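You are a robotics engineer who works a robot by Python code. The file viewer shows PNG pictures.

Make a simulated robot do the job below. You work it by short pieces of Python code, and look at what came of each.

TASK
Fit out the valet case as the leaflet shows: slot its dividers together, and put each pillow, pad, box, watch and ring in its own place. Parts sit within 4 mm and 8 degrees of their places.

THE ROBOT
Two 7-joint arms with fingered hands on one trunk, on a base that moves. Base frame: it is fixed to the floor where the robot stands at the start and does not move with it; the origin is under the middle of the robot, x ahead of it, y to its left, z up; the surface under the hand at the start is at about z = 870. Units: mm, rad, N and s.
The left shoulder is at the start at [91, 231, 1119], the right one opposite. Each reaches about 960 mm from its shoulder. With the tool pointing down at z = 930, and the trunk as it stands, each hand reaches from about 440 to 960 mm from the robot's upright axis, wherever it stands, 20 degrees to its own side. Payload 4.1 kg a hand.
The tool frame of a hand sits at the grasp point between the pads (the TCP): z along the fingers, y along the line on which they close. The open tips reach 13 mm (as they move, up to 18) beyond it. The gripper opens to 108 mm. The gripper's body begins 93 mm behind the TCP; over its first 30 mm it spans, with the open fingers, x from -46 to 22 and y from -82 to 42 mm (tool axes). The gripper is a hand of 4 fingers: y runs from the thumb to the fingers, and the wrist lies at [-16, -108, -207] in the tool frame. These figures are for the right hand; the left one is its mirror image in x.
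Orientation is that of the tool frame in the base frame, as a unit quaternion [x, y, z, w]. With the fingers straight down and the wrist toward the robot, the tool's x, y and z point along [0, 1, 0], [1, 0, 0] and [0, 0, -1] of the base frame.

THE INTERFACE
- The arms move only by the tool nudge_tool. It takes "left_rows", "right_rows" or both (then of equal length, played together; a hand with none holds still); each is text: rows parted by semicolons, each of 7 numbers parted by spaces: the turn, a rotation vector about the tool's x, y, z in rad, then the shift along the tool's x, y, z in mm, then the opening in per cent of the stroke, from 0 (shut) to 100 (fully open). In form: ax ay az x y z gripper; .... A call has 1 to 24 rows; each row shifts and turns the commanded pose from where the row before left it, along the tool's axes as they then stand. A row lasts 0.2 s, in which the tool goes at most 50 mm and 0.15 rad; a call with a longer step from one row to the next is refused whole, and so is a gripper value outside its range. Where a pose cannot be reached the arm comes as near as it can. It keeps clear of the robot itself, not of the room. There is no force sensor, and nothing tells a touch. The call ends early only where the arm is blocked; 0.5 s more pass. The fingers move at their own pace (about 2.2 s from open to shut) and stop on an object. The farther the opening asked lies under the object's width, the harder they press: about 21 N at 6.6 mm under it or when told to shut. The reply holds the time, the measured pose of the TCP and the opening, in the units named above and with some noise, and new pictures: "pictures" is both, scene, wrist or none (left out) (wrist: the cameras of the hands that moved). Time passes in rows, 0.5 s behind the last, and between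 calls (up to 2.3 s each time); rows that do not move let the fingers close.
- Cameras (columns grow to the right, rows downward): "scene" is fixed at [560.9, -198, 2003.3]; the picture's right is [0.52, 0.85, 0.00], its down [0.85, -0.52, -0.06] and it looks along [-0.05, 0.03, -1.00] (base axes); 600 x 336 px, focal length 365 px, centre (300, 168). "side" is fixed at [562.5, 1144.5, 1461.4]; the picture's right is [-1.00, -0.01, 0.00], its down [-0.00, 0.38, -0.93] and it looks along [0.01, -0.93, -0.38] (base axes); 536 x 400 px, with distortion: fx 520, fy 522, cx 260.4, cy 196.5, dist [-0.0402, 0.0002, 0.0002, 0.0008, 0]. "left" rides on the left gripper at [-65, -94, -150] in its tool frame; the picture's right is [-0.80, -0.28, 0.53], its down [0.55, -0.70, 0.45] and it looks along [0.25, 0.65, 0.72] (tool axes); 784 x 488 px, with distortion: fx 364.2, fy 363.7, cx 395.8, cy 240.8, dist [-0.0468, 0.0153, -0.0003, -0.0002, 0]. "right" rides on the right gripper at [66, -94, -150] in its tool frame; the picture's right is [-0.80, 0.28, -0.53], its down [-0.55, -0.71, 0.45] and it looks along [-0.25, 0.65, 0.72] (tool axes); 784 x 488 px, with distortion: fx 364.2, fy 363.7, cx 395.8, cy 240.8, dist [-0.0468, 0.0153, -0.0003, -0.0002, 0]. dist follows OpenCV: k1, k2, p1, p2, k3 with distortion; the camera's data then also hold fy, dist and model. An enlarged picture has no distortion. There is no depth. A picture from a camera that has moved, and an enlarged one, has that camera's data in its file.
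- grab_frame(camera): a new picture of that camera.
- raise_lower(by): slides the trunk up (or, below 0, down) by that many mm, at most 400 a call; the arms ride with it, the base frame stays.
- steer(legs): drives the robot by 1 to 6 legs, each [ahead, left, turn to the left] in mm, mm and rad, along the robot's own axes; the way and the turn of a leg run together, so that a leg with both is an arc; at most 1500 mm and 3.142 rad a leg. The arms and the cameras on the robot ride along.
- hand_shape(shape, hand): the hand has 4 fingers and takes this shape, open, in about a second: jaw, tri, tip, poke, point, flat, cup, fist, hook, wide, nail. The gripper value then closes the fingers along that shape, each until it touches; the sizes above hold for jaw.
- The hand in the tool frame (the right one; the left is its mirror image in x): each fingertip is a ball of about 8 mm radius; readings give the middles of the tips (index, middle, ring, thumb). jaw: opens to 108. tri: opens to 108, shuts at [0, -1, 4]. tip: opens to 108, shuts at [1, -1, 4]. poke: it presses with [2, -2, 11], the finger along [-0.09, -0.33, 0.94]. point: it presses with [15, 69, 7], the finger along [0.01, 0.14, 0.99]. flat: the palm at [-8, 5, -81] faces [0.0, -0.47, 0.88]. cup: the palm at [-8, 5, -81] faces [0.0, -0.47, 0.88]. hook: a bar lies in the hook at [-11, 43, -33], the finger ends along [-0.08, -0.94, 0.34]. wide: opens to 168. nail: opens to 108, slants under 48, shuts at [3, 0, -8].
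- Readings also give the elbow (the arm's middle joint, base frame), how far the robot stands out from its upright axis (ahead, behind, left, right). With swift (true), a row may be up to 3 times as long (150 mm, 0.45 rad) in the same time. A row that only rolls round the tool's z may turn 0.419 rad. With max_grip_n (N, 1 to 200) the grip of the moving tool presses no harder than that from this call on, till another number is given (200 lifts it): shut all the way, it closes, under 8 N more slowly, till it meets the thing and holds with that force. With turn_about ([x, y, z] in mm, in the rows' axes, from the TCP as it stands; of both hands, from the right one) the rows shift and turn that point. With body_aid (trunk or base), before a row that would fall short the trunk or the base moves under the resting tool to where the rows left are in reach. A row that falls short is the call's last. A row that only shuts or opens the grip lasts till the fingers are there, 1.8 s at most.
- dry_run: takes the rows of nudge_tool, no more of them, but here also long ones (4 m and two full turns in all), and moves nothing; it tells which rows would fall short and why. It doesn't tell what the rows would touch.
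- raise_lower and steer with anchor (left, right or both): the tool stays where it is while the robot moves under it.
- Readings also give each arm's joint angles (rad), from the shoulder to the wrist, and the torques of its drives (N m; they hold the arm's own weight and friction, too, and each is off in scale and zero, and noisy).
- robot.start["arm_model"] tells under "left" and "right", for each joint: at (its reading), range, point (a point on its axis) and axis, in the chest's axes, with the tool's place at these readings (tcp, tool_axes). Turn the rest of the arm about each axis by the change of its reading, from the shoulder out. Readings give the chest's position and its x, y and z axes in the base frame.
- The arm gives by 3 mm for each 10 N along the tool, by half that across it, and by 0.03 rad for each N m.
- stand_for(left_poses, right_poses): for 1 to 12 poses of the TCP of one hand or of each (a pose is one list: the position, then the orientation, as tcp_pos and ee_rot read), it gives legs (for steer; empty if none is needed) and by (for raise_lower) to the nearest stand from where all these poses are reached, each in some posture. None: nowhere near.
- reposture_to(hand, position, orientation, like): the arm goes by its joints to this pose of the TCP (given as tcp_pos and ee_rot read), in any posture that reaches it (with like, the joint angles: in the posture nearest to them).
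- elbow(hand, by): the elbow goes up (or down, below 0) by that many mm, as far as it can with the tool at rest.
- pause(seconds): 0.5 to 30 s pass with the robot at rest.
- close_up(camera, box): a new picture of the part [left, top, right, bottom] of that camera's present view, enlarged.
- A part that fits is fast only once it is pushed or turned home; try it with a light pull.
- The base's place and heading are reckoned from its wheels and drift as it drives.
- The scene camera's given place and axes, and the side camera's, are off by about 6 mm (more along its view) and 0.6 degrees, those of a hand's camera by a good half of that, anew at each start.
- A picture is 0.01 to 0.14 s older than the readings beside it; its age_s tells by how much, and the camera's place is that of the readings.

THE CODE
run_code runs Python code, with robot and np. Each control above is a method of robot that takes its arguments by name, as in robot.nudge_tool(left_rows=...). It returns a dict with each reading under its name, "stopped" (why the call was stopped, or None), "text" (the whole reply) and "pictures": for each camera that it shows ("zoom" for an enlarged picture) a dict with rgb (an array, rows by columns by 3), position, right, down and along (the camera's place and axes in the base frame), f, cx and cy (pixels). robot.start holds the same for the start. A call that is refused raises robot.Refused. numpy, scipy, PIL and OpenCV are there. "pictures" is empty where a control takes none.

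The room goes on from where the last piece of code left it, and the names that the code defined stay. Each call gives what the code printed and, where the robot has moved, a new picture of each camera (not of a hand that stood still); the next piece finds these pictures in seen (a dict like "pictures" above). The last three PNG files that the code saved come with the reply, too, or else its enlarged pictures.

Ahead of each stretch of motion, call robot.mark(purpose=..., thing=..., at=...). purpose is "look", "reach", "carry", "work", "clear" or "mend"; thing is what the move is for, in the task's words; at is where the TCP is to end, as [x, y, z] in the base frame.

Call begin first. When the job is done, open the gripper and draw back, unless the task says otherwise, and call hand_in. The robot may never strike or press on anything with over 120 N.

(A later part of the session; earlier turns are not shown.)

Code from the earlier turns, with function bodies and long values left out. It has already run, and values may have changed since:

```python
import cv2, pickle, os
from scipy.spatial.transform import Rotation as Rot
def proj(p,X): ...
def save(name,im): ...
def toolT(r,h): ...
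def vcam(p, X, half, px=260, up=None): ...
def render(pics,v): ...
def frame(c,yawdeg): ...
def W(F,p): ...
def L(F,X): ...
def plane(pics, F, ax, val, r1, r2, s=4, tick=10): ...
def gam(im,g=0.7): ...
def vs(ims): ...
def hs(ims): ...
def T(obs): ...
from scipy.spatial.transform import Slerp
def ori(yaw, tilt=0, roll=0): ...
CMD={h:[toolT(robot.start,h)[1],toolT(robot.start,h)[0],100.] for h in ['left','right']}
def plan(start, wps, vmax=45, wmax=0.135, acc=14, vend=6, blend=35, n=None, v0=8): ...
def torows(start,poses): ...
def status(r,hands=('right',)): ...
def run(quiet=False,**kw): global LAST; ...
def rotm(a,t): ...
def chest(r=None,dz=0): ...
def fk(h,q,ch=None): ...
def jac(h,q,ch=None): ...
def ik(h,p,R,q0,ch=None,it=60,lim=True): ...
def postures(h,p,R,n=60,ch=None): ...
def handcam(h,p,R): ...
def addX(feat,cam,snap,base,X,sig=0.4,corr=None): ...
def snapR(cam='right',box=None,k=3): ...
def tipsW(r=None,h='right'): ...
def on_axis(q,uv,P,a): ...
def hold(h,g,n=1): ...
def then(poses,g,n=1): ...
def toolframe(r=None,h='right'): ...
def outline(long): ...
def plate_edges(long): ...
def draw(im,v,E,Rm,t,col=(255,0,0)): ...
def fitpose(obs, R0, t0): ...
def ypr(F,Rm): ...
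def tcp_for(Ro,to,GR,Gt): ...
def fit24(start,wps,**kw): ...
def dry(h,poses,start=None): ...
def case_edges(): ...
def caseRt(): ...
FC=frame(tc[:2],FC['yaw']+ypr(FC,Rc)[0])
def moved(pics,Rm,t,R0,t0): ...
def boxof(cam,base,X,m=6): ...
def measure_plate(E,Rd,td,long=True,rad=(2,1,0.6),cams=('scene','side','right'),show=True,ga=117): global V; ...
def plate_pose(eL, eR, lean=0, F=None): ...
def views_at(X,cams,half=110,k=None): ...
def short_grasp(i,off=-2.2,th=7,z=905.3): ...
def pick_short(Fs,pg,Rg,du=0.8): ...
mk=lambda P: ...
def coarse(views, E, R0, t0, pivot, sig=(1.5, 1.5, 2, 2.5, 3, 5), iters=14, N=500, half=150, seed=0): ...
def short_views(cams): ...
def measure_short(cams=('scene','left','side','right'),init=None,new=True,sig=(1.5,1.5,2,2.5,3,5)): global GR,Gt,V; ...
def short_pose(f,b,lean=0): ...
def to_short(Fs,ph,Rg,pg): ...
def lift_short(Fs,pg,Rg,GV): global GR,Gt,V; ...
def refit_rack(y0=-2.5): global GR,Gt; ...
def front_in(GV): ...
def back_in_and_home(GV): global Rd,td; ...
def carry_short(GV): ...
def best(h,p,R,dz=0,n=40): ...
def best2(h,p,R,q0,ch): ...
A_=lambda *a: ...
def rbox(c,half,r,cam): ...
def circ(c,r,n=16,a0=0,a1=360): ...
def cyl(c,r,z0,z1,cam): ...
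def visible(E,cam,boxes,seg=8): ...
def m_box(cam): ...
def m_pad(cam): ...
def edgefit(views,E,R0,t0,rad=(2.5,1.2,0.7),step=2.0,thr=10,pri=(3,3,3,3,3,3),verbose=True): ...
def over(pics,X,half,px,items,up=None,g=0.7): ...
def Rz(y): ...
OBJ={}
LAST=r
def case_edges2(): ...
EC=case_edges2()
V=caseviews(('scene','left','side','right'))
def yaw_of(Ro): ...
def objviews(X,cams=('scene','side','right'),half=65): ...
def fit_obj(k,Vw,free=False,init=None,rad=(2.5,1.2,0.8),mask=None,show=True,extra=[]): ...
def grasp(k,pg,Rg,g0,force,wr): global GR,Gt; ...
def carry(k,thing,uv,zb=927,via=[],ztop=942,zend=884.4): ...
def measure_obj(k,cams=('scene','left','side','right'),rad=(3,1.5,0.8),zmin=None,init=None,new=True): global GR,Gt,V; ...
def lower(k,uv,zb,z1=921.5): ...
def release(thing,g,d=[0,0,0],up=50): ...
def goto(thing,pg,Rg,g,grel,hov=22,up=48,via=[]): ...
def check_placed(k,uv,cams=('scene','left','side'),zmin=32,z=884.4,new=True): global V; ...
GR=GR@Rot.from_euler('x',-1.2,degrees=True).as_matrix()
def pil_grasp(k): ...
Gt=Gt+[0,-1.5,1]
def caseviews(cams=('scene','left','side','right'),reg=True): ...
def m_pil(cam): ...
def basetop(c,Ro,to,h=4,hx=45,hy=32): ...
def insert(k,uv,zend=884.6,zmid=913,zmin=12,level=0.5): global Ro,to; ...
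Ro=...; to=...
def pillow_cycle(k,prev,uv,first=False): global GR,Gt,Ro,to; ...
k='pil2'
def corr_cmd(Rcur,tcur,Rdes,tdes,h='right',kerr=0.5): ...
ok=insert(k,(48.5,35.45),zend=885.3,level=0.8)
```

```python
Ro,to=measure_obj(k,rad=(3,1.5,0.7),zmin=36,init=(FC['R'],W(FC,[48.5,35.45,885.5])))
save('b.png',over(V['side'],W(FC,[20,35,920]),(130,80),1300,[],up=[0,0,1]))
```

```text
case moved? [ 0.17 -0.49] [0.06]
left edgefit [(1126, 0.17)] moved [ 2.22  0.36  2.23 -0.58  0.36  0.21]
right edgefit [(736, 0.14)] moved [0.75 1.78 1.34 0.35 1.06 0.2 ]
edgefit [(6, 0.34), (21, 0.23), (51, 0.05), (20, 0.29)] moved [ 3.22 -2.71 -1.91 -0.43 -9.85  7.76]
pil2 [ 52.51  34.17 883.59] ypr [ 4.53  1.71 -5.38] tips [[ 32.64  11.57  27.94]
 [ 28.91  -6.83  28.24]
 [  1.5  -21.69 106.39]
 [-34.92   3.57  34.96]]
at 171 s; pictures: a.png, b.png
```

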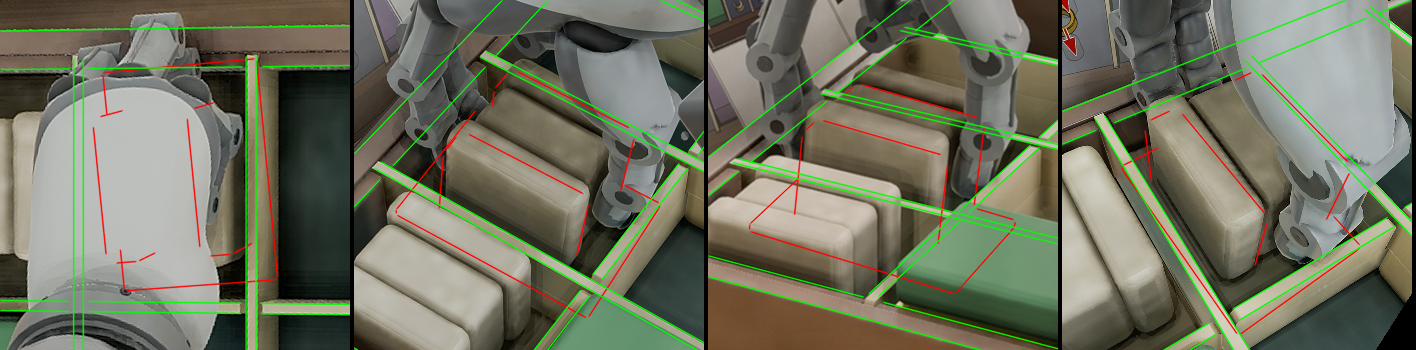

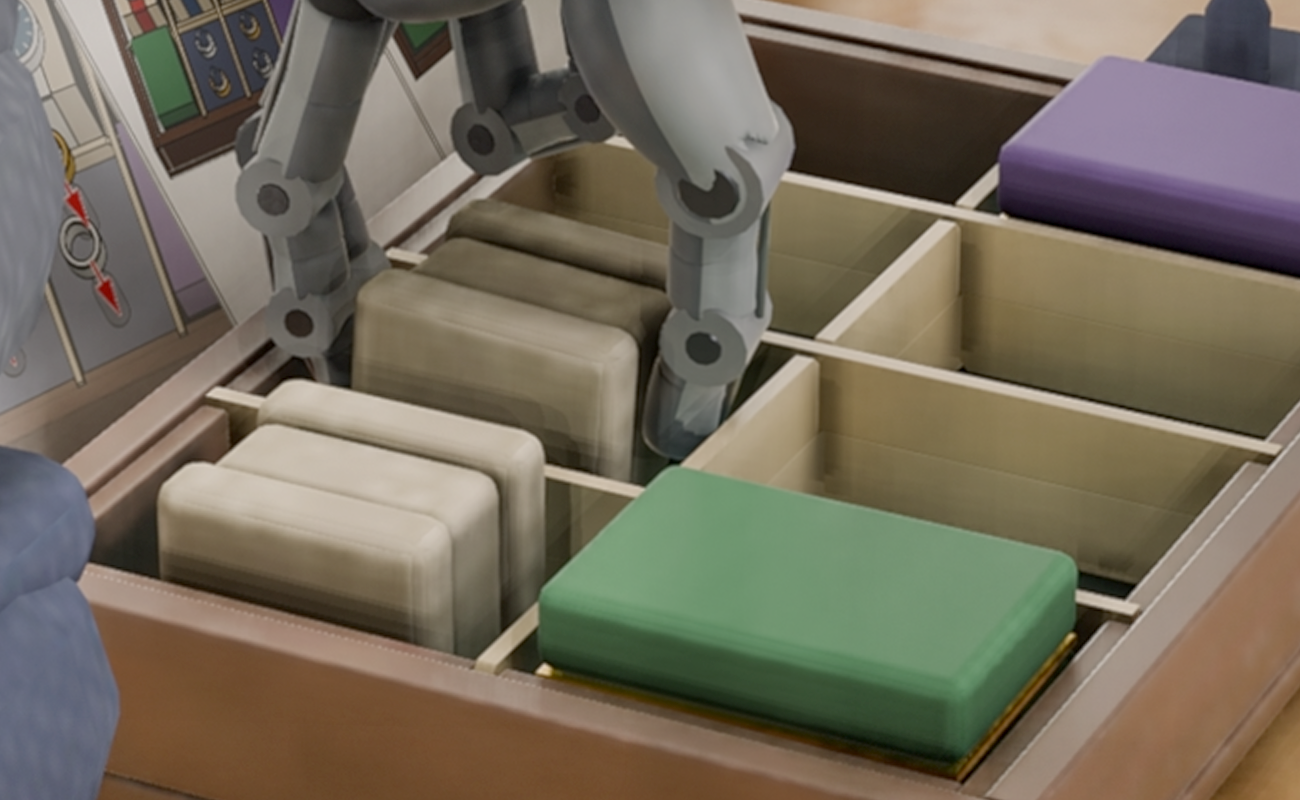

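```python
def coarse_obj(views,m,R0,t0,pivot,sig,half=60,iters=14,N=400,seed=0):
    rg=np.random.default_rng(seed); D=[]
    for pics,mask in views:
        v=vcam(pics[0],t0+R0@A_(*pivot),half,420); im=render(pics,v).astype(np.float32); valid=cv2.erode((im.sum(2)>0).astype(np.uint8),np.ones((9,9)))
        im=np.sqrt(im/255); Gs=[]
        for sg in(3.0,1.3):
            b=cv2.GaussianBlur(im,(0,0),0.9); gx=cv2.Sobel(b,cv2.CV_32F,1,0); gy=cv2.Sobel(b,cv2.CV_32F,0,1)
            J=np.stack([(gx*gx).sum(2),(gx*gy).sum(2),(gy*gy).sum(2)],-1); mg=np.sqrt(J[...,0]+J[...,2])+1e-6
            Gs.append(cv2.GaussianBlur(J/(mg**2)[...,None]*np.minimum(mg,0.25)[...,None]*valid[...,None],(0,0),sg))
        P=[];T_=[]
        for a,b,_ in m(R0.T@(v['position']-t0)):
            l=np.linalg.norm(b-a); n=max(1,int(l/2.5))
            for s in (np.arange(n)+.5)/n: P.append(a+(b-a)*s); T_.append((b-a)/l)
        P=np.array(P);T_=np.array(T_)
        if mask is not None: kk=mask(P); P,T_=P[kk],T_[kk]
        D.append((v,Gs,P,T_))
    pv=A_(*pivot); mu=np.zeros(6); C=np.diag(A_(*sig)**2)
    def pose(x):
        Rm=R0@Rot.from_rotvec(np.radians(x[...,3:])).as_matrix(); return Rm,R0@pv+t0+x[...,:3]@R0.T-Rm@pv
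    for it in range(iters):
        x=rg.multivariate_normal(mu,C,N*(8 if it==0 else 1)); Rm,t=pose(x); sc=-0.03*((x/A_(*sig))**2).sum(1)
        for v,Gs,P,T_ in D:
            X=np.einsum('nij,pj->npi',Rm,P)+t[:,None]; uv=proj(v,X); d=proj(v,X+np.einsum('nij,pj->npi',Rm,T_))-uv; d/=np.linalg.norm(d,axis=2,keepdims=True)+1e-9
            G=Gs[0 if it<iters*0.6 else 1]; ij=np.clip(uv.astype(int),0,[v['W']-1,v['H']-1]); g=G[ij[...,1],ij[...,0]]
            nn=g[...,0]*d[...,1]**2-2*g[...,1]*d[...,0]*d[...,1]+g[...,2]*d[...,0]**2
            sc+=(2*nn-g[...,0]-g[...,2]).sum(1)
        el=x[np.argsort(-sc)[:N//12]]; mu=el.mean(0); C=np.cov(el.T)*1.3+np.eye(6)*0.003
    print('coarse',mu,round(sc.max(),1)); return pose(mu)
vw=[(V[c],lambda P:P[:,2]>30) for c in('left','side','right')]
for s in(0,1): Ro,to=coarse_obj(vw,m_pil,FC['R'],W(FC,[48.5,35.45,891]),(0,0,40),(2,2,4,3,3,1),seed=s)
Ro,to=measure_obj(k,rad=(1.5,0.7),zmin=30,init=(Ro,to),new=False)
save('b.png',hs([over(V[c],to+[0,0,30],65,700,[(m_pil,Ro,to,(255,0,0))],up=[0,0,1],g=0.55) for c in('left','right')]))
```

```text
coarse [-2.29 -3.57 -1.09 10.07 -1.83 -0.81] 22.7
coarse [-3.26 -1.4   3.    0.53 -2.96 -0.41] 23.7
edgefit [(19, 0.19), (59, 0.2), (64, 0.04), (41, 0.05)] moved [ 0.2  -0.48 -0.16  0.36  0.26  0.96]
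pil2 [ 47.67  34.04 893.9 ] ypr [ 0.15  0.67 -2.74] tips [[ 34.78  13.26  19.11]
 [ 32.43  -5.38  18.84]
 [  2.84 -24.18  95.32]
 [-32.24   0.09  22.89]]
at 171 s; pictures: a.png, b.png
```

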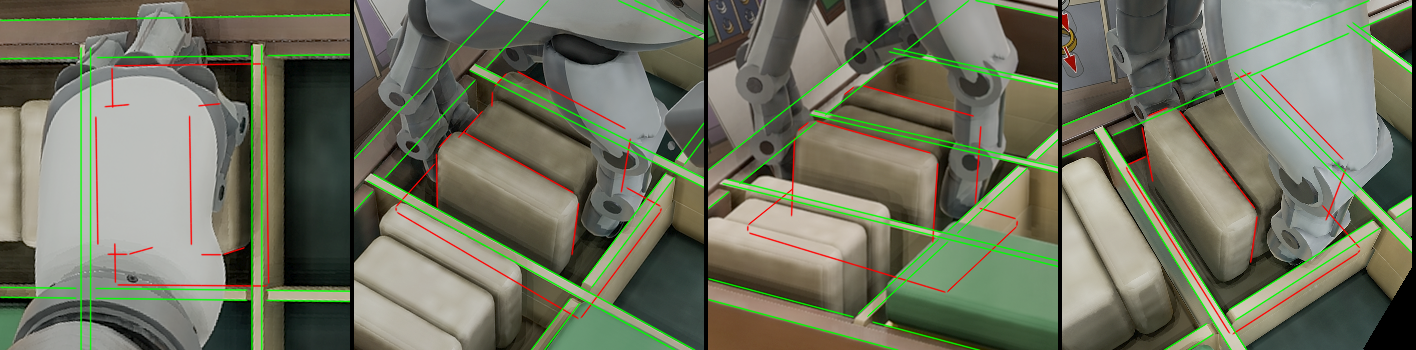

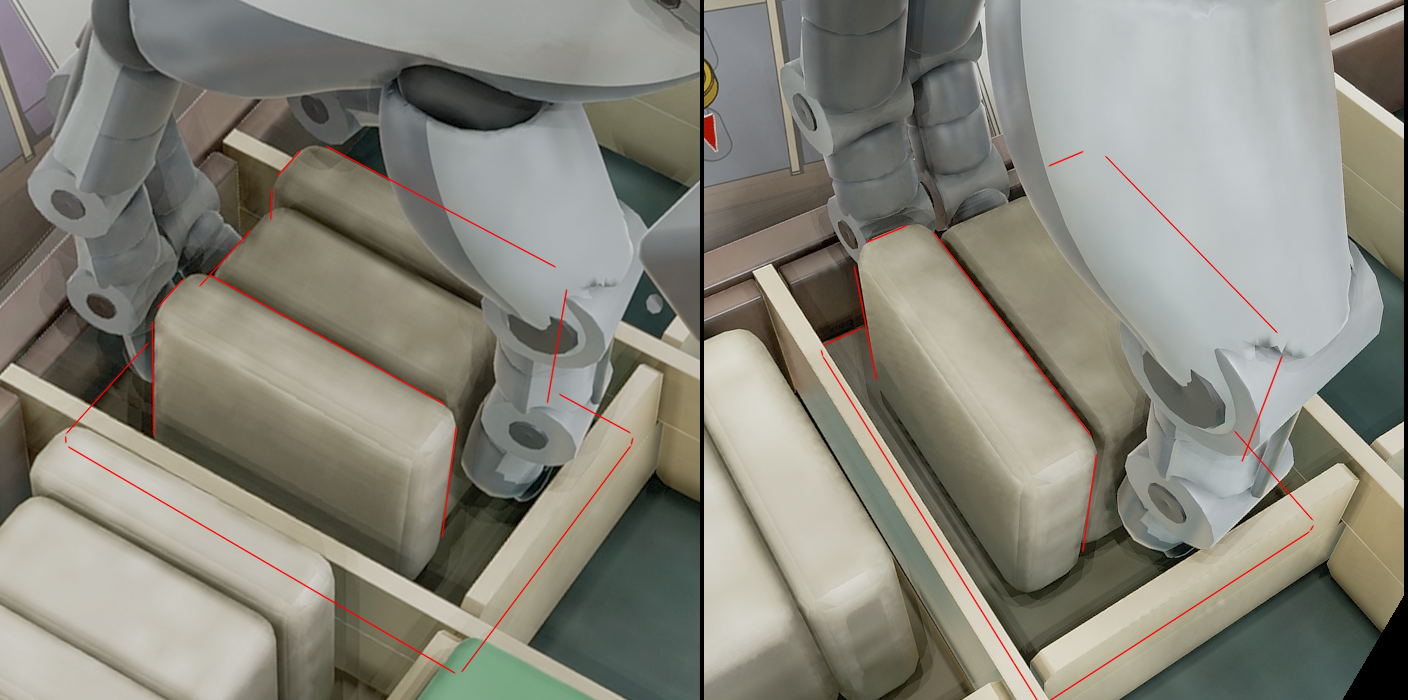

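```python
robot.mark(purpose='mend',thing='pillow',at=(CMD['right'][0]+[0,0,-3]).tolist())
p0,R0,_=CMD['right']; p1=p0+FC['R']@[-0.3,0.6,-3]
run(right=[[(p0+p1)/2,R0,0],[p1,R0,0],[p1,R0,0],[p1,R0,54]])
Ro,to=measure_obj(k,rad=(3,1.5,0.7),zmin=36,init=(FC['R'],W(FC,[48.5,35.2,885.5])))
```

```text
right t 173.3 tcp [670.   86.5 917.7] err [-0.69  1.03  1.22] rot err deg [-0.27 -0.2  -0.16] w 55.2 stopped None
   tips [[9.7, 36.1, 3.9], [-8.4, 30.9, 2.6], [-26.8, -3.6, -70.9], [-4.1, -36.4, 2.7]] q [1.213, 0.188, -1.606, 1.346, 0.613, -1.424, 2.019] elbow [444.4, -202.1, 1218.8] tau [19.53, 2.1, 6.65, 2.29, -1.0, 0.14, 0.04] chest z 1353.3
case moved? [ 0.33 -0.52] [0.02]
left edgefit [(1150, 0.22)] moved [ 0.25  0.49  0.2  -0.89  0.23  0.2 ]
right edgefit [(721, 0.1)] moved [-0.29  1.25  1.67 -0.13  0.04 -0.19]
edgefit [(15, 0.37), (30, 0.21), (53, 0.08), (30, 0.18)] moved [ 1.2  -6.8  -5.88 -3.12 -7.33  2.02]
pil2 [ 52.2   29.37 879.62] ypr [ 1.15 -0.1  -4.56] tips [[ 34.53  18.8   31.92]
 [ 29.36   0.69  33.29]
 [  0.3  -18.87 108.82]
 [-37.74   5.2   38.24]]
at 173 s; pictures: scene, right, side, a.png
```

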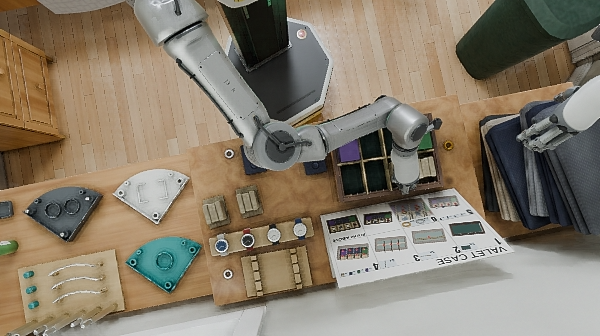

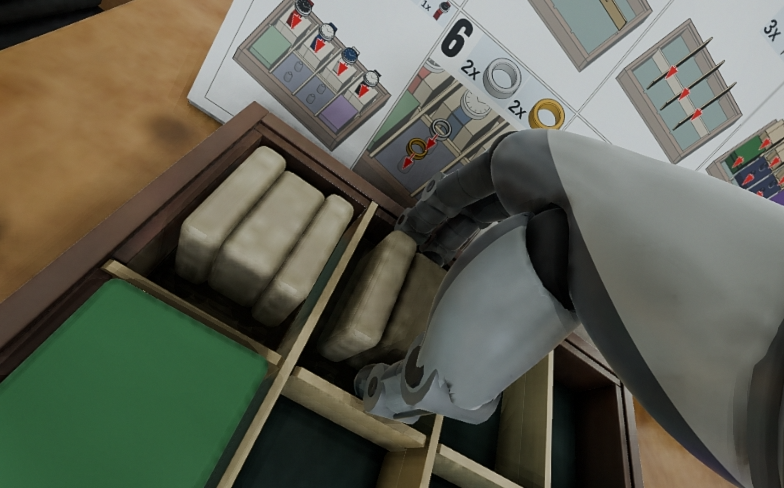

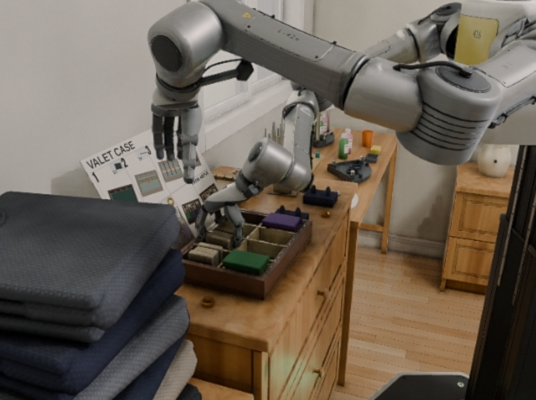

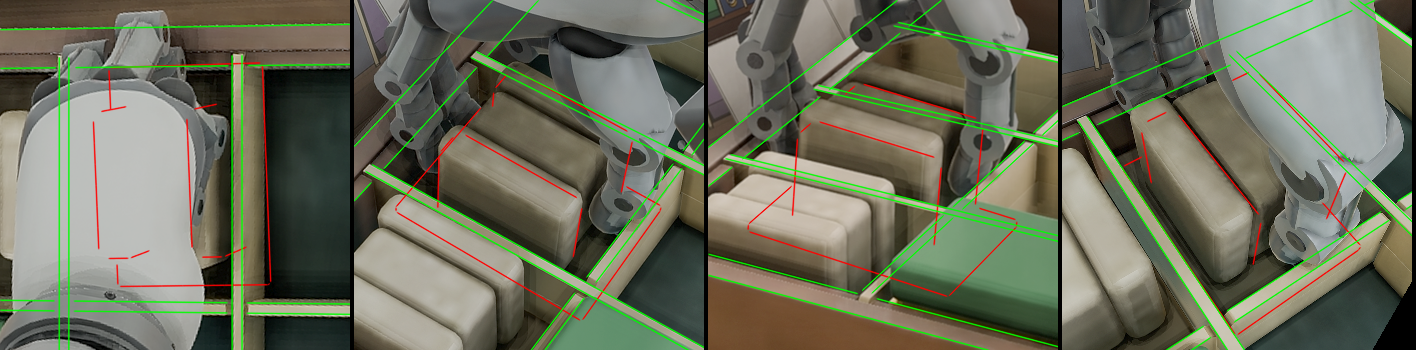

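```python
p0,R0,_=CMD['right']
robot.mark(purpose='clear',thing='pillow',at=(p0+[0,0,30]).tolist())
run(right=plan(CMD['right'],[(p0+[0,0,8],R0,54,2.5),(p0+[0,0,30],R0,54,8)],acc=3,vend=4,v0=2,blend=0))
V=caseviews()
vw=[(V[c],lambda P:P[:,2]>34) for c in('left','side','right')]
Ro,to=coarse_obj(vw,m_pil,FC['R'],W(FC,[48.5,35.45,888]),(0,0,40),(1.5,1.5,4,1,1.5,1))
Ro,to=measure_obj(k,rad=(1.5,0.7),zmin=34,init=(Ro,to),new=False)
```

```text
right t 175.2 tcp [670.4  86.3 944.8] err [-0.29  0.83 -1.68] rot err deg [-0.21  0.12 -0.15] w 60.3 stopped None
   tips [[10.8, 36.6, 4.5], [-8.8, 37.5, 4.0], [-27.0, -6.2, -65.0], [-4.0, -38.3, 2.8]] q [1.239, 0.215, -1.564, 1.407, 0.637, -1.471, 2.002] elbow [449.0, -209.5, 1230.3] tau [22.42, 2.09, 8.86, 3.02, -1.28, -0.11, 0.0] chest z 1353.9
case moved? [ 0.38 -0.52] [0.]
left edgefit [(1306, 0.19)] moved [ 0.57  0.6   1.95 -0.04  0.62  0.03]
right edgefit [(787, 0.09)] moved [ 1.86  0.52  0.53  0.13  0.62 -0.04]
coarse [ 0.74 -3.58 -3.68 -0.74  0.88 -0.57] 27.2
edgefit [(27, 0.29), (50, 0.22), (63, 0.08), (45, 0.26)] moved [-0.4   0.81  0.35  0.    0.09 -1.66]
pil2 [ 47.95  31.96 884.68] ypr [-1.52 -0.76  0.92] tips [[ 35.26  18.21  56.61]
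 [ 37.01  -1.33  56.59]
 [ -6.92 -23.32 124.33]
 [-38.94   0.13  56.65]]
at 175 s; pictures: scene, right, side, a.png
```

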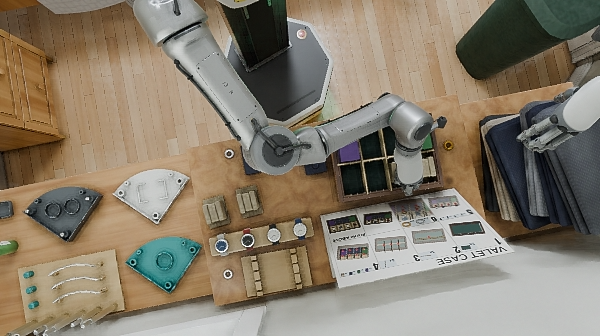

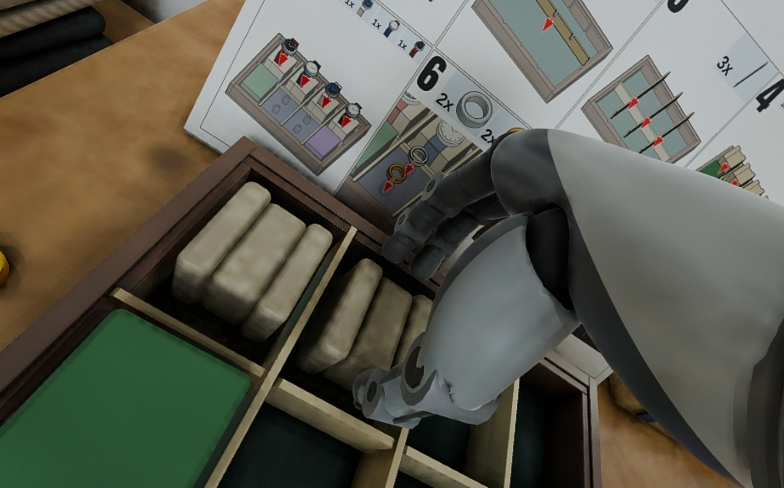

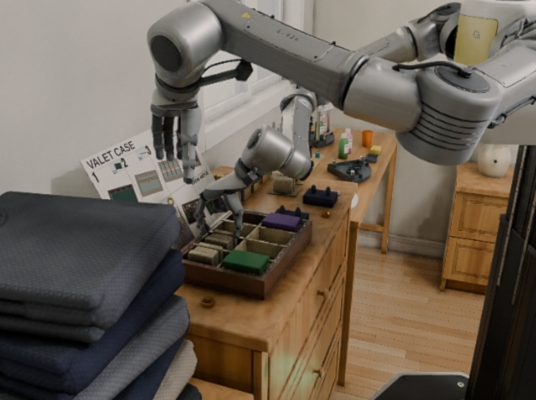

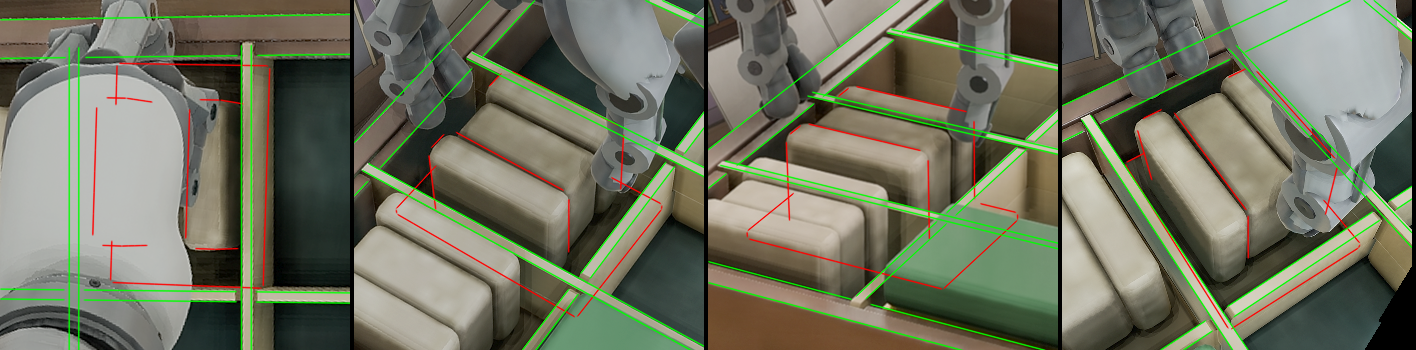

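```python
def pillow_cycle(k,prev,uv,rel=True,up=50):
    global Ro,to,GR,Gt
    if rel: release('pillow',54.5)
    pg,Rg=pil_grasp(k)
    goto('pillow',pg,Rg,66,54.5,hov=23,up=up)
    check_placed(*prev,zmin=36,z=885.5)
    Vw=objviews(OBJ[k][2]+[0,0,25],('right',)); R2,t2=fit_obj(k,Vw,show=False); print((tipsW()-t2)@R2)
    assert np.linalg.norm(t2-OBJ[k][2])<3.5
    OBJ[k][1:]=[R2,t2]; pg,Rg=pil_grasp(k)
    grasp(k,pg,Rg,66,12,(45,60))
    Gt=Gt+[-2.5,-0.8,0.8]; GR=GR@Rz(-1)
    carry(k,'pillow',uv,zb=925,ztop=942,zend=885.5)
    Ro,to=measure_obj(k)
    save('c.png',hs([basetop(c,Ro,to) for c in('scene','left','right')]))
k='pil3'; pillow_cycle(k,('pil2',(48.5,35.45)),(48.5,-35.3),rel=False,up=22)
```

```text
18 every row is in reach
right t 180.0 tcp [ 512.7 -350.2  935.6] err [ 0.3   1.06 -0.2 ] rot err deg [-0.23  0.11 -0.06] w 69.0 stopped None
   tips [[10.9, 43.8, 4.0], [-8.3, 43.6, 3.8], [-27.6, -8.0, -60.0], [-4.6, -43.1, 2.3]] q [0.848, 1.351, -1.679, 2.208, 0.147, -1.082, 1.967] elbow [247.0, -583.0, 1316.7] tau [13.01, 11.32, 7.38, 5.23, -1.04, 0.02, 0.0] chest z 1355.1
case moved? [ 0.15 -0.16] [-0.01]
left edgefit [(1617, 0.19)] moved [0.91 0.95 1.68 0.36 0.66 0.27]
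edgefit [(76, 0.21), (62, 0.4), (66, 0.17)] moved [-0.97 -1.    0.04  0.    0.   -0.1 ]
placed pil2 [-0.52 -1.29  0.04] yaw -0.059689908481382704
edgefit [(152, 0.22)] moved [ 1.13 -0.9   0.    0.    0.   -1.12]
[[ 43.31  13.47  60.52]
 [ 43.3   -5.73  60.8 ]
 [ -8.05 -25.27 124.73]
 [-43.43  -2.9   62.35]]
right t 182.7 tcp [ 512.9 -352.6  912.5] err [-0.63 -0.42 -0.3 ] rot err deg [-0.32  0.05  0.17] w 50.5 stopped None
   tips [[9.1, 31.7, 3.9], [-10.0, 33.9, 4.2], [-27.7, -6.5, -64.2], [-2.7, -33.3, 3.0]] q [0.81, 1.314, -1.674, 2.152, 0.115, -1.066, 1.984] elbow [247.8, -579.1, 1299.6] tau [12.28, 10.49, 7.62, 4.62, -1.19, -0.11, 0.09] chest z 1355.1
21 every row is in reach
right t 188.1 tcp [644.2  19.5 966.7] err [-0.57 -0.22 -0.59] rot err deg [-0.04  0.24 -0.19] w 49.7 stopped None
   tips [[9.1, 31.7, 3.9], [-8.8, 33.2, 3.7], [-28.1, -4.1, -71.1], [-3.2, -33.9, 3.0]] q [1.232, 0.403, -1.571, 1.681, 0.635, -1.555, 2.044] elbow [454.0, -279.3, 1247.9] tau [20.93, 3.54, 9.05, 2.79, -1.47, -0.14, 0.09] chest z 1353.9
case moved? [0.35 0.09] [0.06]
left edgefit [(1476, 0.18)] moved [ 1.51 -0.24  2.77  0.46  0.56  0.45]
right edgefit [(659, 0.11)] moved [0.63 1.36 2.32 0.95 0.96 0.26]
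edgefit [(66, 0.79), (187, 0.13), (153, 0.27), (144, 0.12)] moved [ 2.25  2.84  1.54 -0.39 -0.04  0.27]
pil3 [ 48.9  -32.33 925.96] ypr [-0.04 -0.32  0.1 ] tips [[ 31.88   8.47  36.78]
 [ 33.7   -9.4   37.02]
 [ -3.18 -29.2  111.89]
 [-33.49  -4.99  37.77]]
at 188 s; pictures: scene, right, side, b.png, a.png, c.png
```

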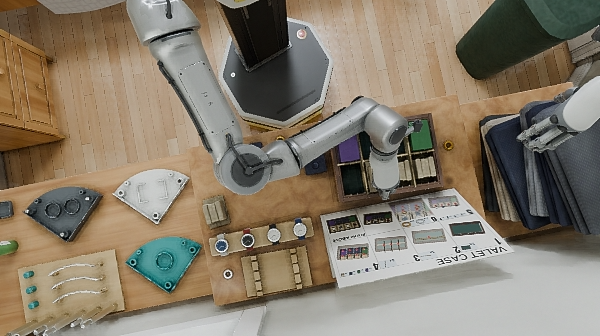

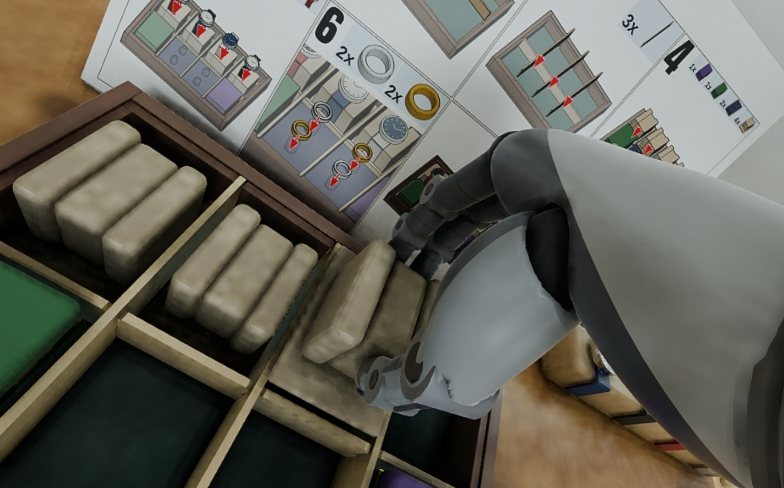

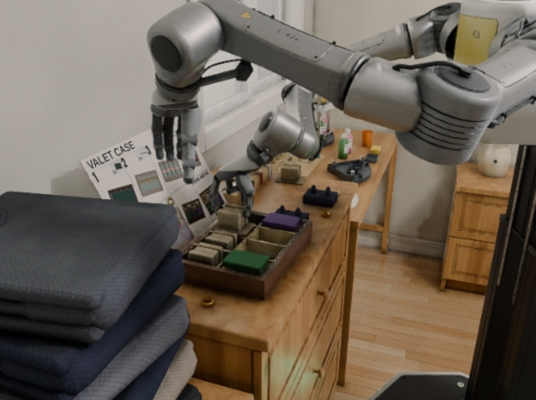

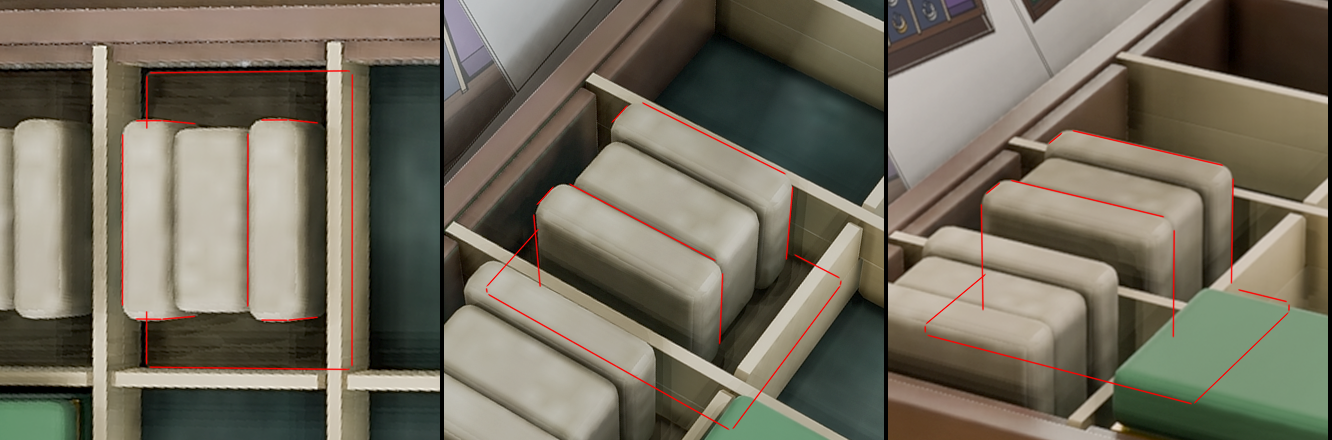

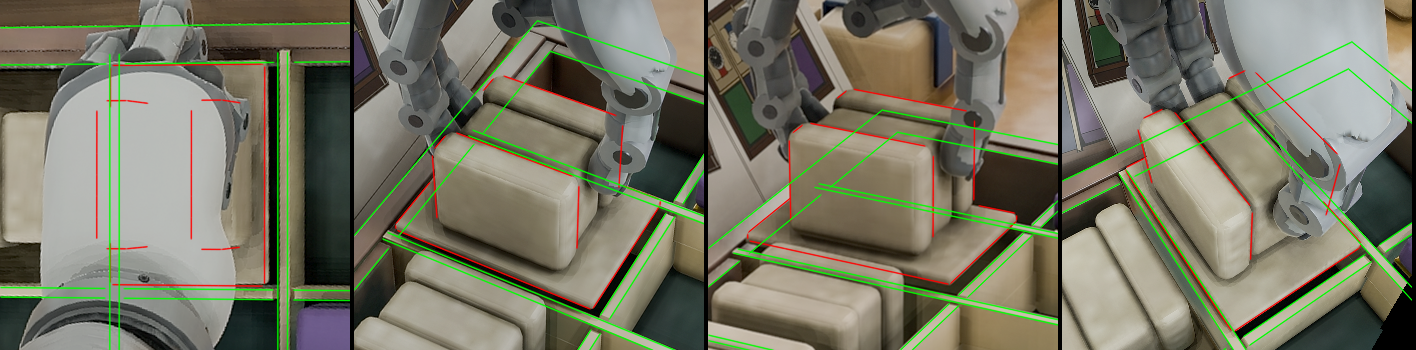

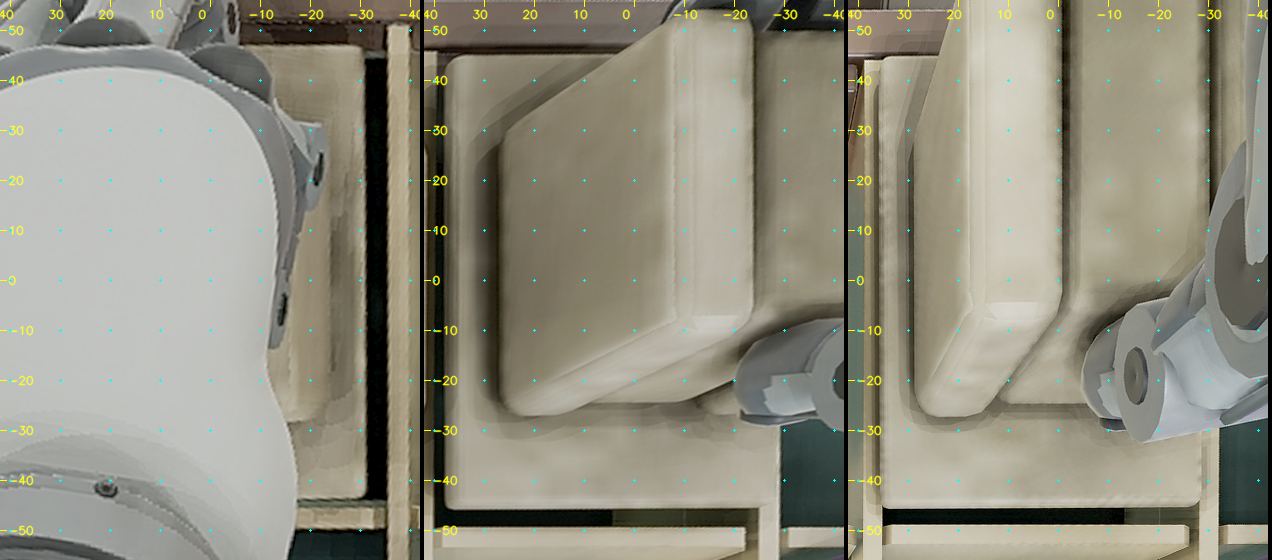

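```python
def centre(k,uv,z=922.8,level=0.8,**kw):
    global Ro,to
    Rdes=Slerp([0,1],Rot.from_matrix([Ro,FC['R']]))(level).as_matrix(); Rdes=Rz(-ypr(FC,Rdes)[0])@Rdes
    p1,R1=corr_cmd(Ro,to,Rdes,W(FC,[*uv,z]),kerr=0.4)
    run(right=plan(CMD['right'],[(p1,R1,0,3)],acc=3,vend=1.5,v0=2,n=3))
    Ro,to=measure_obj(k,rad=(2,1,0.6),**kw)
to=to+FC['R']@[0.3,-0.3,0]
centre(k,(48.7,-35.3))
save('c.png',hs([basetop(c,Ro,to) for c in('scene','left','right')]))
```

```text
right t 189.2 tcp [641.6  17.6 962.4] err [-1.34  0.39 -1.49] rot err deg [ 0.11  0.1  -0.07] w 49.7 stopped None
   tips [[9.1, 31.7, 3.9], [-8.8, 33.2, 3.7], [-28.1, -4.1, -71.1], [-3.2, -33.9, 3.0]] q [1.234, 0.414, -1.588, 1.696, 0.632, -1.545, 2.065] elbow [453.4, -285.8, 1249.1] tau [21.38, 3.4, 9.15, 3.75, -1.4, -0.07, 0.0] chest z 1351.8
case moved? [0.33 0.06] [0.04]
left edgefit [(1482, 0.19)] moved [ 1.53 -0.18  2.86  0.5   0.53  0.46]
right edgefit [(729, 0.12)] moved [ 0.36 -0.15  2.89  1.76  1.63  0.05]
edgefit [(89, 0.26), (182, 0.09), (145, 0.3), (105, 0.19)] moved [-0.12 -0.37  0.6  -0.15 -0.57  0.28]
pil3 [ 47.35 -35.15 922.27] ypr [ 0.28  0.17 -0.39] tips [[ 32.09   8.8   35.99]
 [ 33.86  -9.08  36.23]
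 [ -2.64 -28.71 111.34]
 [-33.31  -4.47  37.37]]
at 189 s; pictures: scene, right, side, a.png, c.png
```

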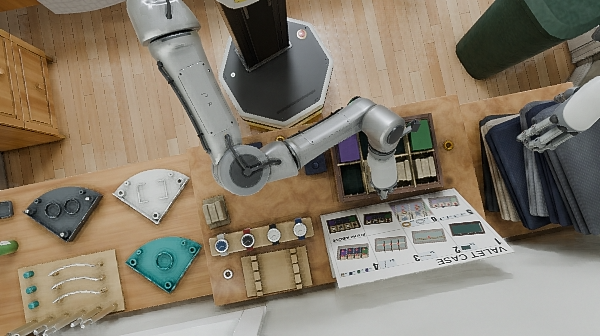

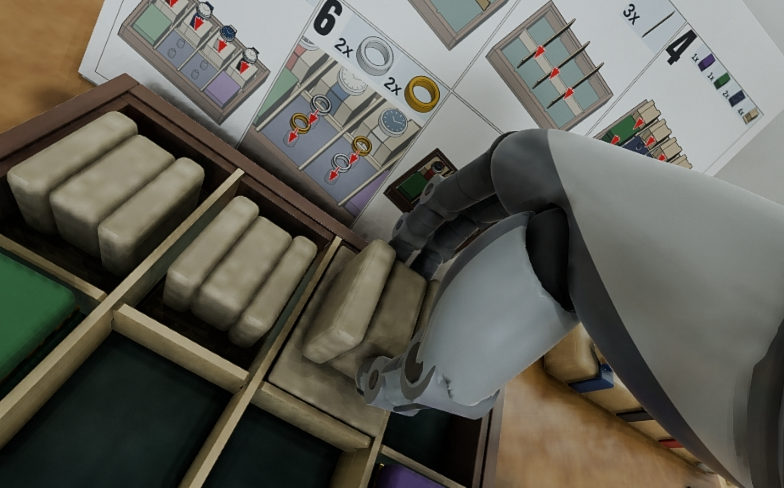

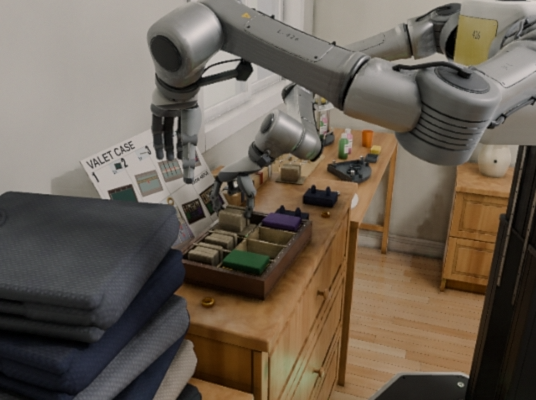

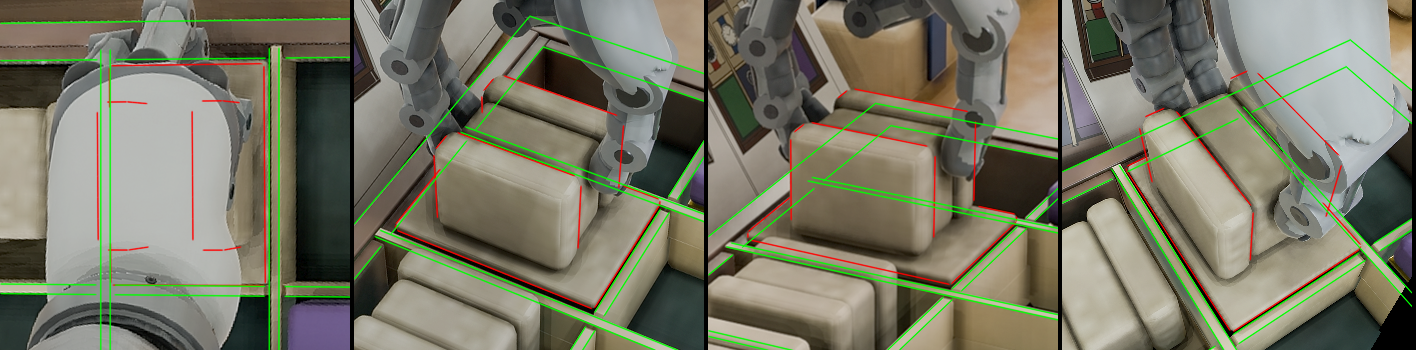

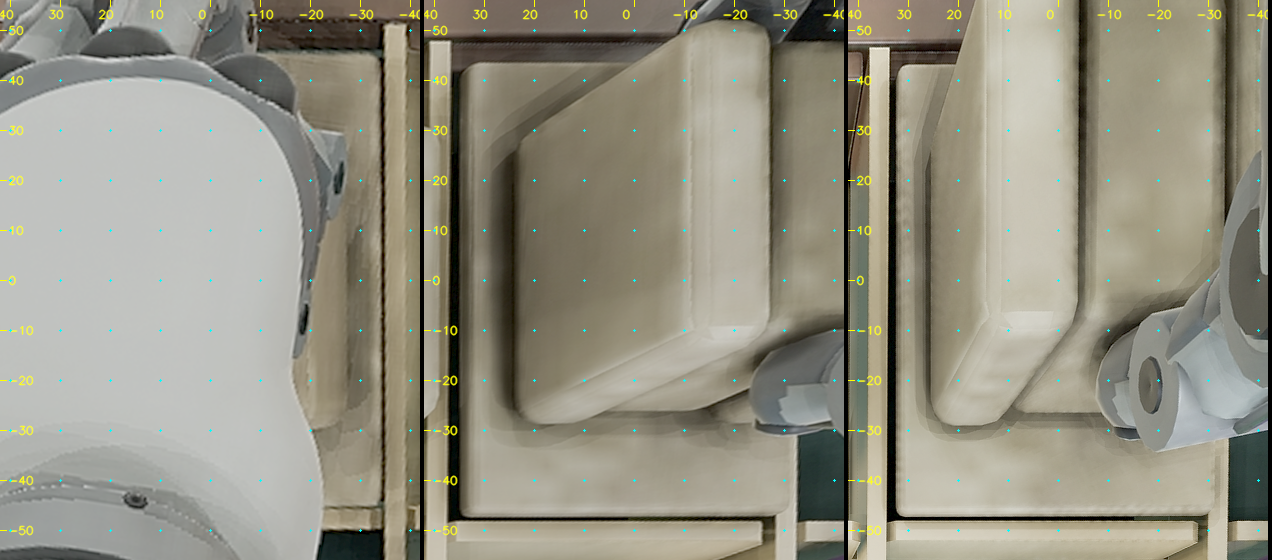

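```python
def insert(k,uv,zend=885.3,zmid=916,zmin=0):
    global Ro,to
    d=W(FC,[*uv,to[2]])-to; p0,R0,_=CMD['right']; R1=Rz(-ypr(FC,Ro)[0]*0.7)@R0
    run(right=[[p0+d*0.6,R1,0],[p0+d,R1,0]]+plan([p0+d,R1],[(p0+d+[0,0,zmid-to[2]],R1,0,3)],acc=3,vend=2,v0=2))
    Ro,to=measure_obj(k,rad=(3,1.5,0.7),zmin=zmin)
    if to[2]>zmid+2.2 or np.abs(ypr(FC,Ro)[1:]).max()>2.5: print('CAUGHT?'); return False
    p1,R1,_=CMD['right']; d=W(FC,[*uv,zend])-to; d[:2]*=0.6
    run(right=plan(CMD['right'],[(p1+d,R1,0,8)],acc=3,vend=1.5,v0=3))
    R,t=toolT(LAST,'right'); print('by arm',L(FC,t+R@Gt)); return True
ok=insert(k,(48.7,-35.3),zmin=10)
if ok: Ro,to=measure_obj(k,rad=(2,1,0.7),zmin=36)
```

```text
right t 190.7 tcp [644.   16.2 957.2] err [-0.13 -0.36 -0.42] rot err deg [0.14 0.26 0.13] w 49.4 stopped None
   tips [[10.1, 31.3, 4.5], [-8.8, 33.2, 3.7], [-28.1, -4.1, -71.1], [-3.2, -33.9, 3.0]] q [1.229, 0.41, -1.59, 1.686, 0.627, -1.536, 2.063] elbow [454.8, -283.9, 1246.6] tau [22.14, 3.57, 9.73, 3.03, -1.46, -0.14, 0.0] chest z 1351.8
case moved? [0.32 0.1 ] [0.04]
left edgefit [(1471, 0.2)] moved [ 1.53 -0.21  2.82  0.43  0.55  0.44]
right edgefit [(753, 0.11)] moved [1.42 0.62 2.83 1.77 1.65 0.45]
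edgefit [(26, 0.5), (87, 0.08), (90, 0.13), (65, 0.16)] moved [-1.37  0.16  0.51 -0.56  0.62 -0.44]
pil3 [ 48.66 -35.93 917.58] ypr [ 0.03 -0.3  -0.02] tips [[ 32.83  10.04  35.07]
 [ 35.1   -8.83  35.77]
 [ -1.58 -29.19 110.59]
 [-32.09  -4.53  36.7 ]]
right t 192.4 tcp [644.3  17.1 926.5] err [0.01 0.2  1.16] rot err deg [0.17 0.01 0.13] w 49.4 stopped None
   tips [[9.4, 31.6, 4.0], [-8.8, 33.2, 3.7], [-28.1, -4.1, -71.1], [-3.2, -33.9, 3.0]] q [1.183, 0.379, -1.614, 1.618, 0.579, -1.494, 2.065] elbow [447.0, -276.8, 1225.6] tau [19.21, 2.92, 7.08, 3.5, -0.56, 0.05, -0.01] chest z 1353.2
by arm [ 48.75 -34.9  886.88]
case moved? [0.31 0.14] [0.05]
left edgefit [(1423, 0.2)] moved [ 1.42 -0.52  2.55 -0.37  0.63  0.16]
right edgefit [(686, 0.11)] moved [1.1  0.27 2.58 1.39 1.19 0.34]
edgefit [(3, 0.62), (64, 0.12), (60, 0.08), (40, 0.05)] moved [-0.34 -0.18 -0.56 -0.84  1.45 -0.78]
pil3 [ 48.51 -35.2  886.32] ypr [-0.41 -0.93  0.34] tips [[ 32.95   9.41  36.59]
 [ 35.04  -8.74  36.58]
 [ -2.25 -30.38 110.74]
 [-32.19  -4.97  36.87]]
at 192 s; pictures: scene, right, side, a.png
```

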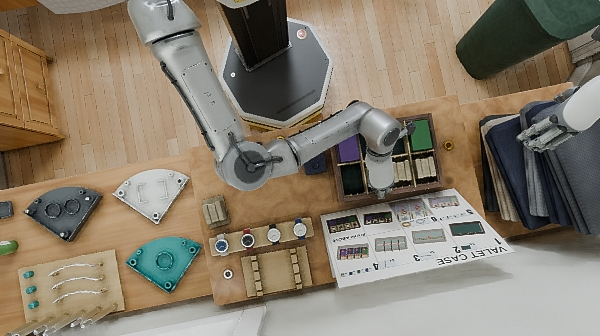

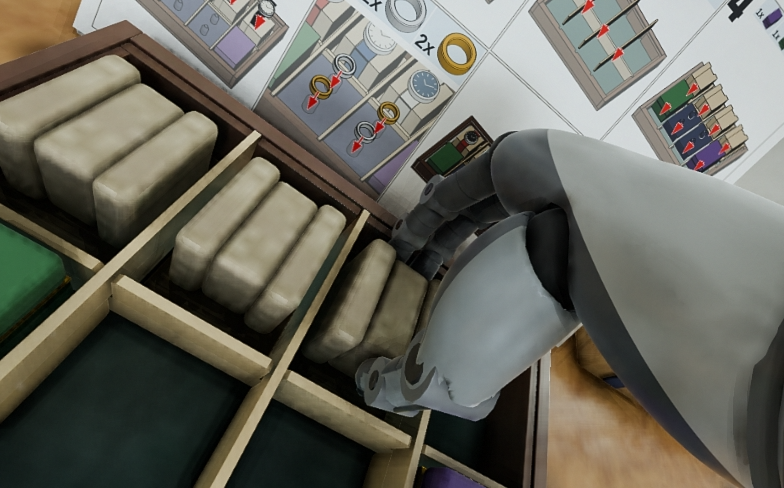

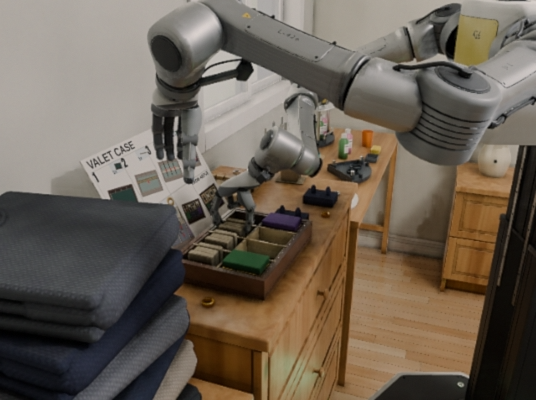

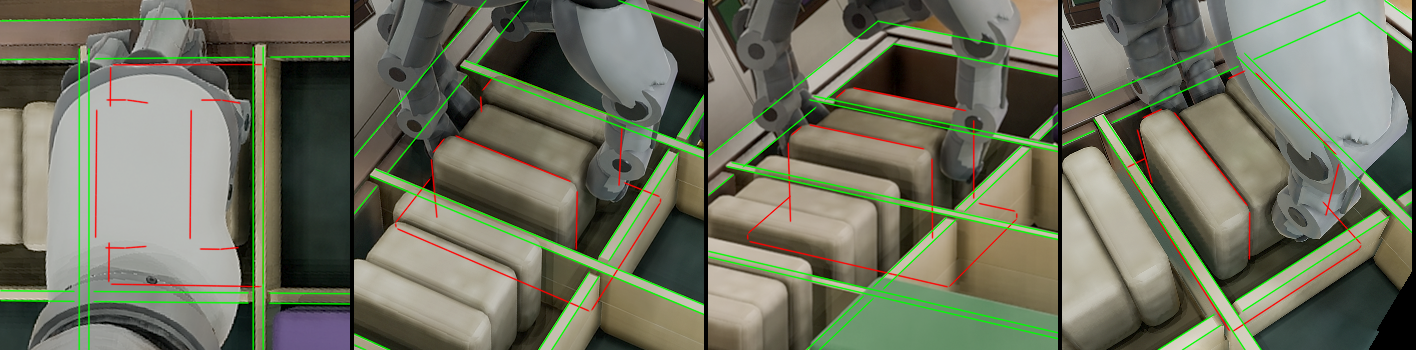

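```python
k='pil4'
release('pillow',54.5)
pg,Rg=pil_grasp(k)
goto('pillow',pg,Rg,66,54.5,hov=23,up=50)
check_placed('pil3',(48.5,-35.3),zmin=36,z=885.5)
save('a.png',gam(plane(V['scene'],FC,'z',920.4,(-120,120),(-165,165),4.4)))
def divfit(E):
    Rm,t=edgefit([(V['scene'],None)],E,*caseRt(),rad=(1.5,0.8),pri=(1,1,.01,.01,.01,1),thr=14,verbose=False); return Rm,t
Eo=[e for e in EC if abs(e[0][2]-1.9)>0.01]; print('walls',[ (L(FC,x[1]),ypr(FC,x[0])[0]) for x in [divfit(Eo)]])
groups=[[e for e in EC if abs(e[0][2]-1.9)<0.01 and abs(e[0][0])<3]]+[[e for e in EC if abs(e[0][2]-1.9)<0.01 and abs(e[0][0])>90 and abs(e[0][1]-c)<4] for c in(-70.6,0,70.9)]
for g in groups:
    Rm,t=divfit(g); print(L(FC,t),ypr(FC,Rm)[0])
```

```text
20 every row is in reach
right t 199.0 tcp [ 487.4 -454.6  936.7] err [ 0.04 -1.22  0.9 ] rot err deg [-0.16  0.02 -0.11] w 70.4 stopped None
   tips [[8.8, 42.9, 4.0], [-9.7, 42.7, 4.8], [-27.5, -8.6, -60.6], [-4.7, -43.4, 2.1]] q [0.756, 1.567, -1.684, 2.115, 0.031, -0.766, 1.976] elbow [181.9, -607.1, 1364.2] tau [9.11, 12.97, 7.09, 3.93, -0.82, -0.12, 0.11] chest z 1356.5
case moved? [ 0.17 -0.14] [0.]
left edgefit [(1594, 0.17)] moved [0.29 0.27 3.08 0.23 0.57 0.08]
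edgefit [(76, 0.21), (70, 0.43), (66, 0.15)] moved [ 0.71 -0.6   0.3   0.    0.   -0.13]
placed pil3 [ 0.88 -0.28  0.3 ] yaw -0.07636629267474464
walls [(array([  0.03,  -0.03, 918.5 ]), np.float64(-0.003696644427158492))]
[  0.47   0.03 918.5 ] -0.0102089002232279
[  0.14  -0.85 918.5 ] -0.0035059824606061564
[  0.05  -0.55 918.5 ] -0.012002621270638305
[ -0.02   0.42 918.5 ] 0.014745513265694584
at 199 s; pictures: scene, right, side, b.png, a.png
```

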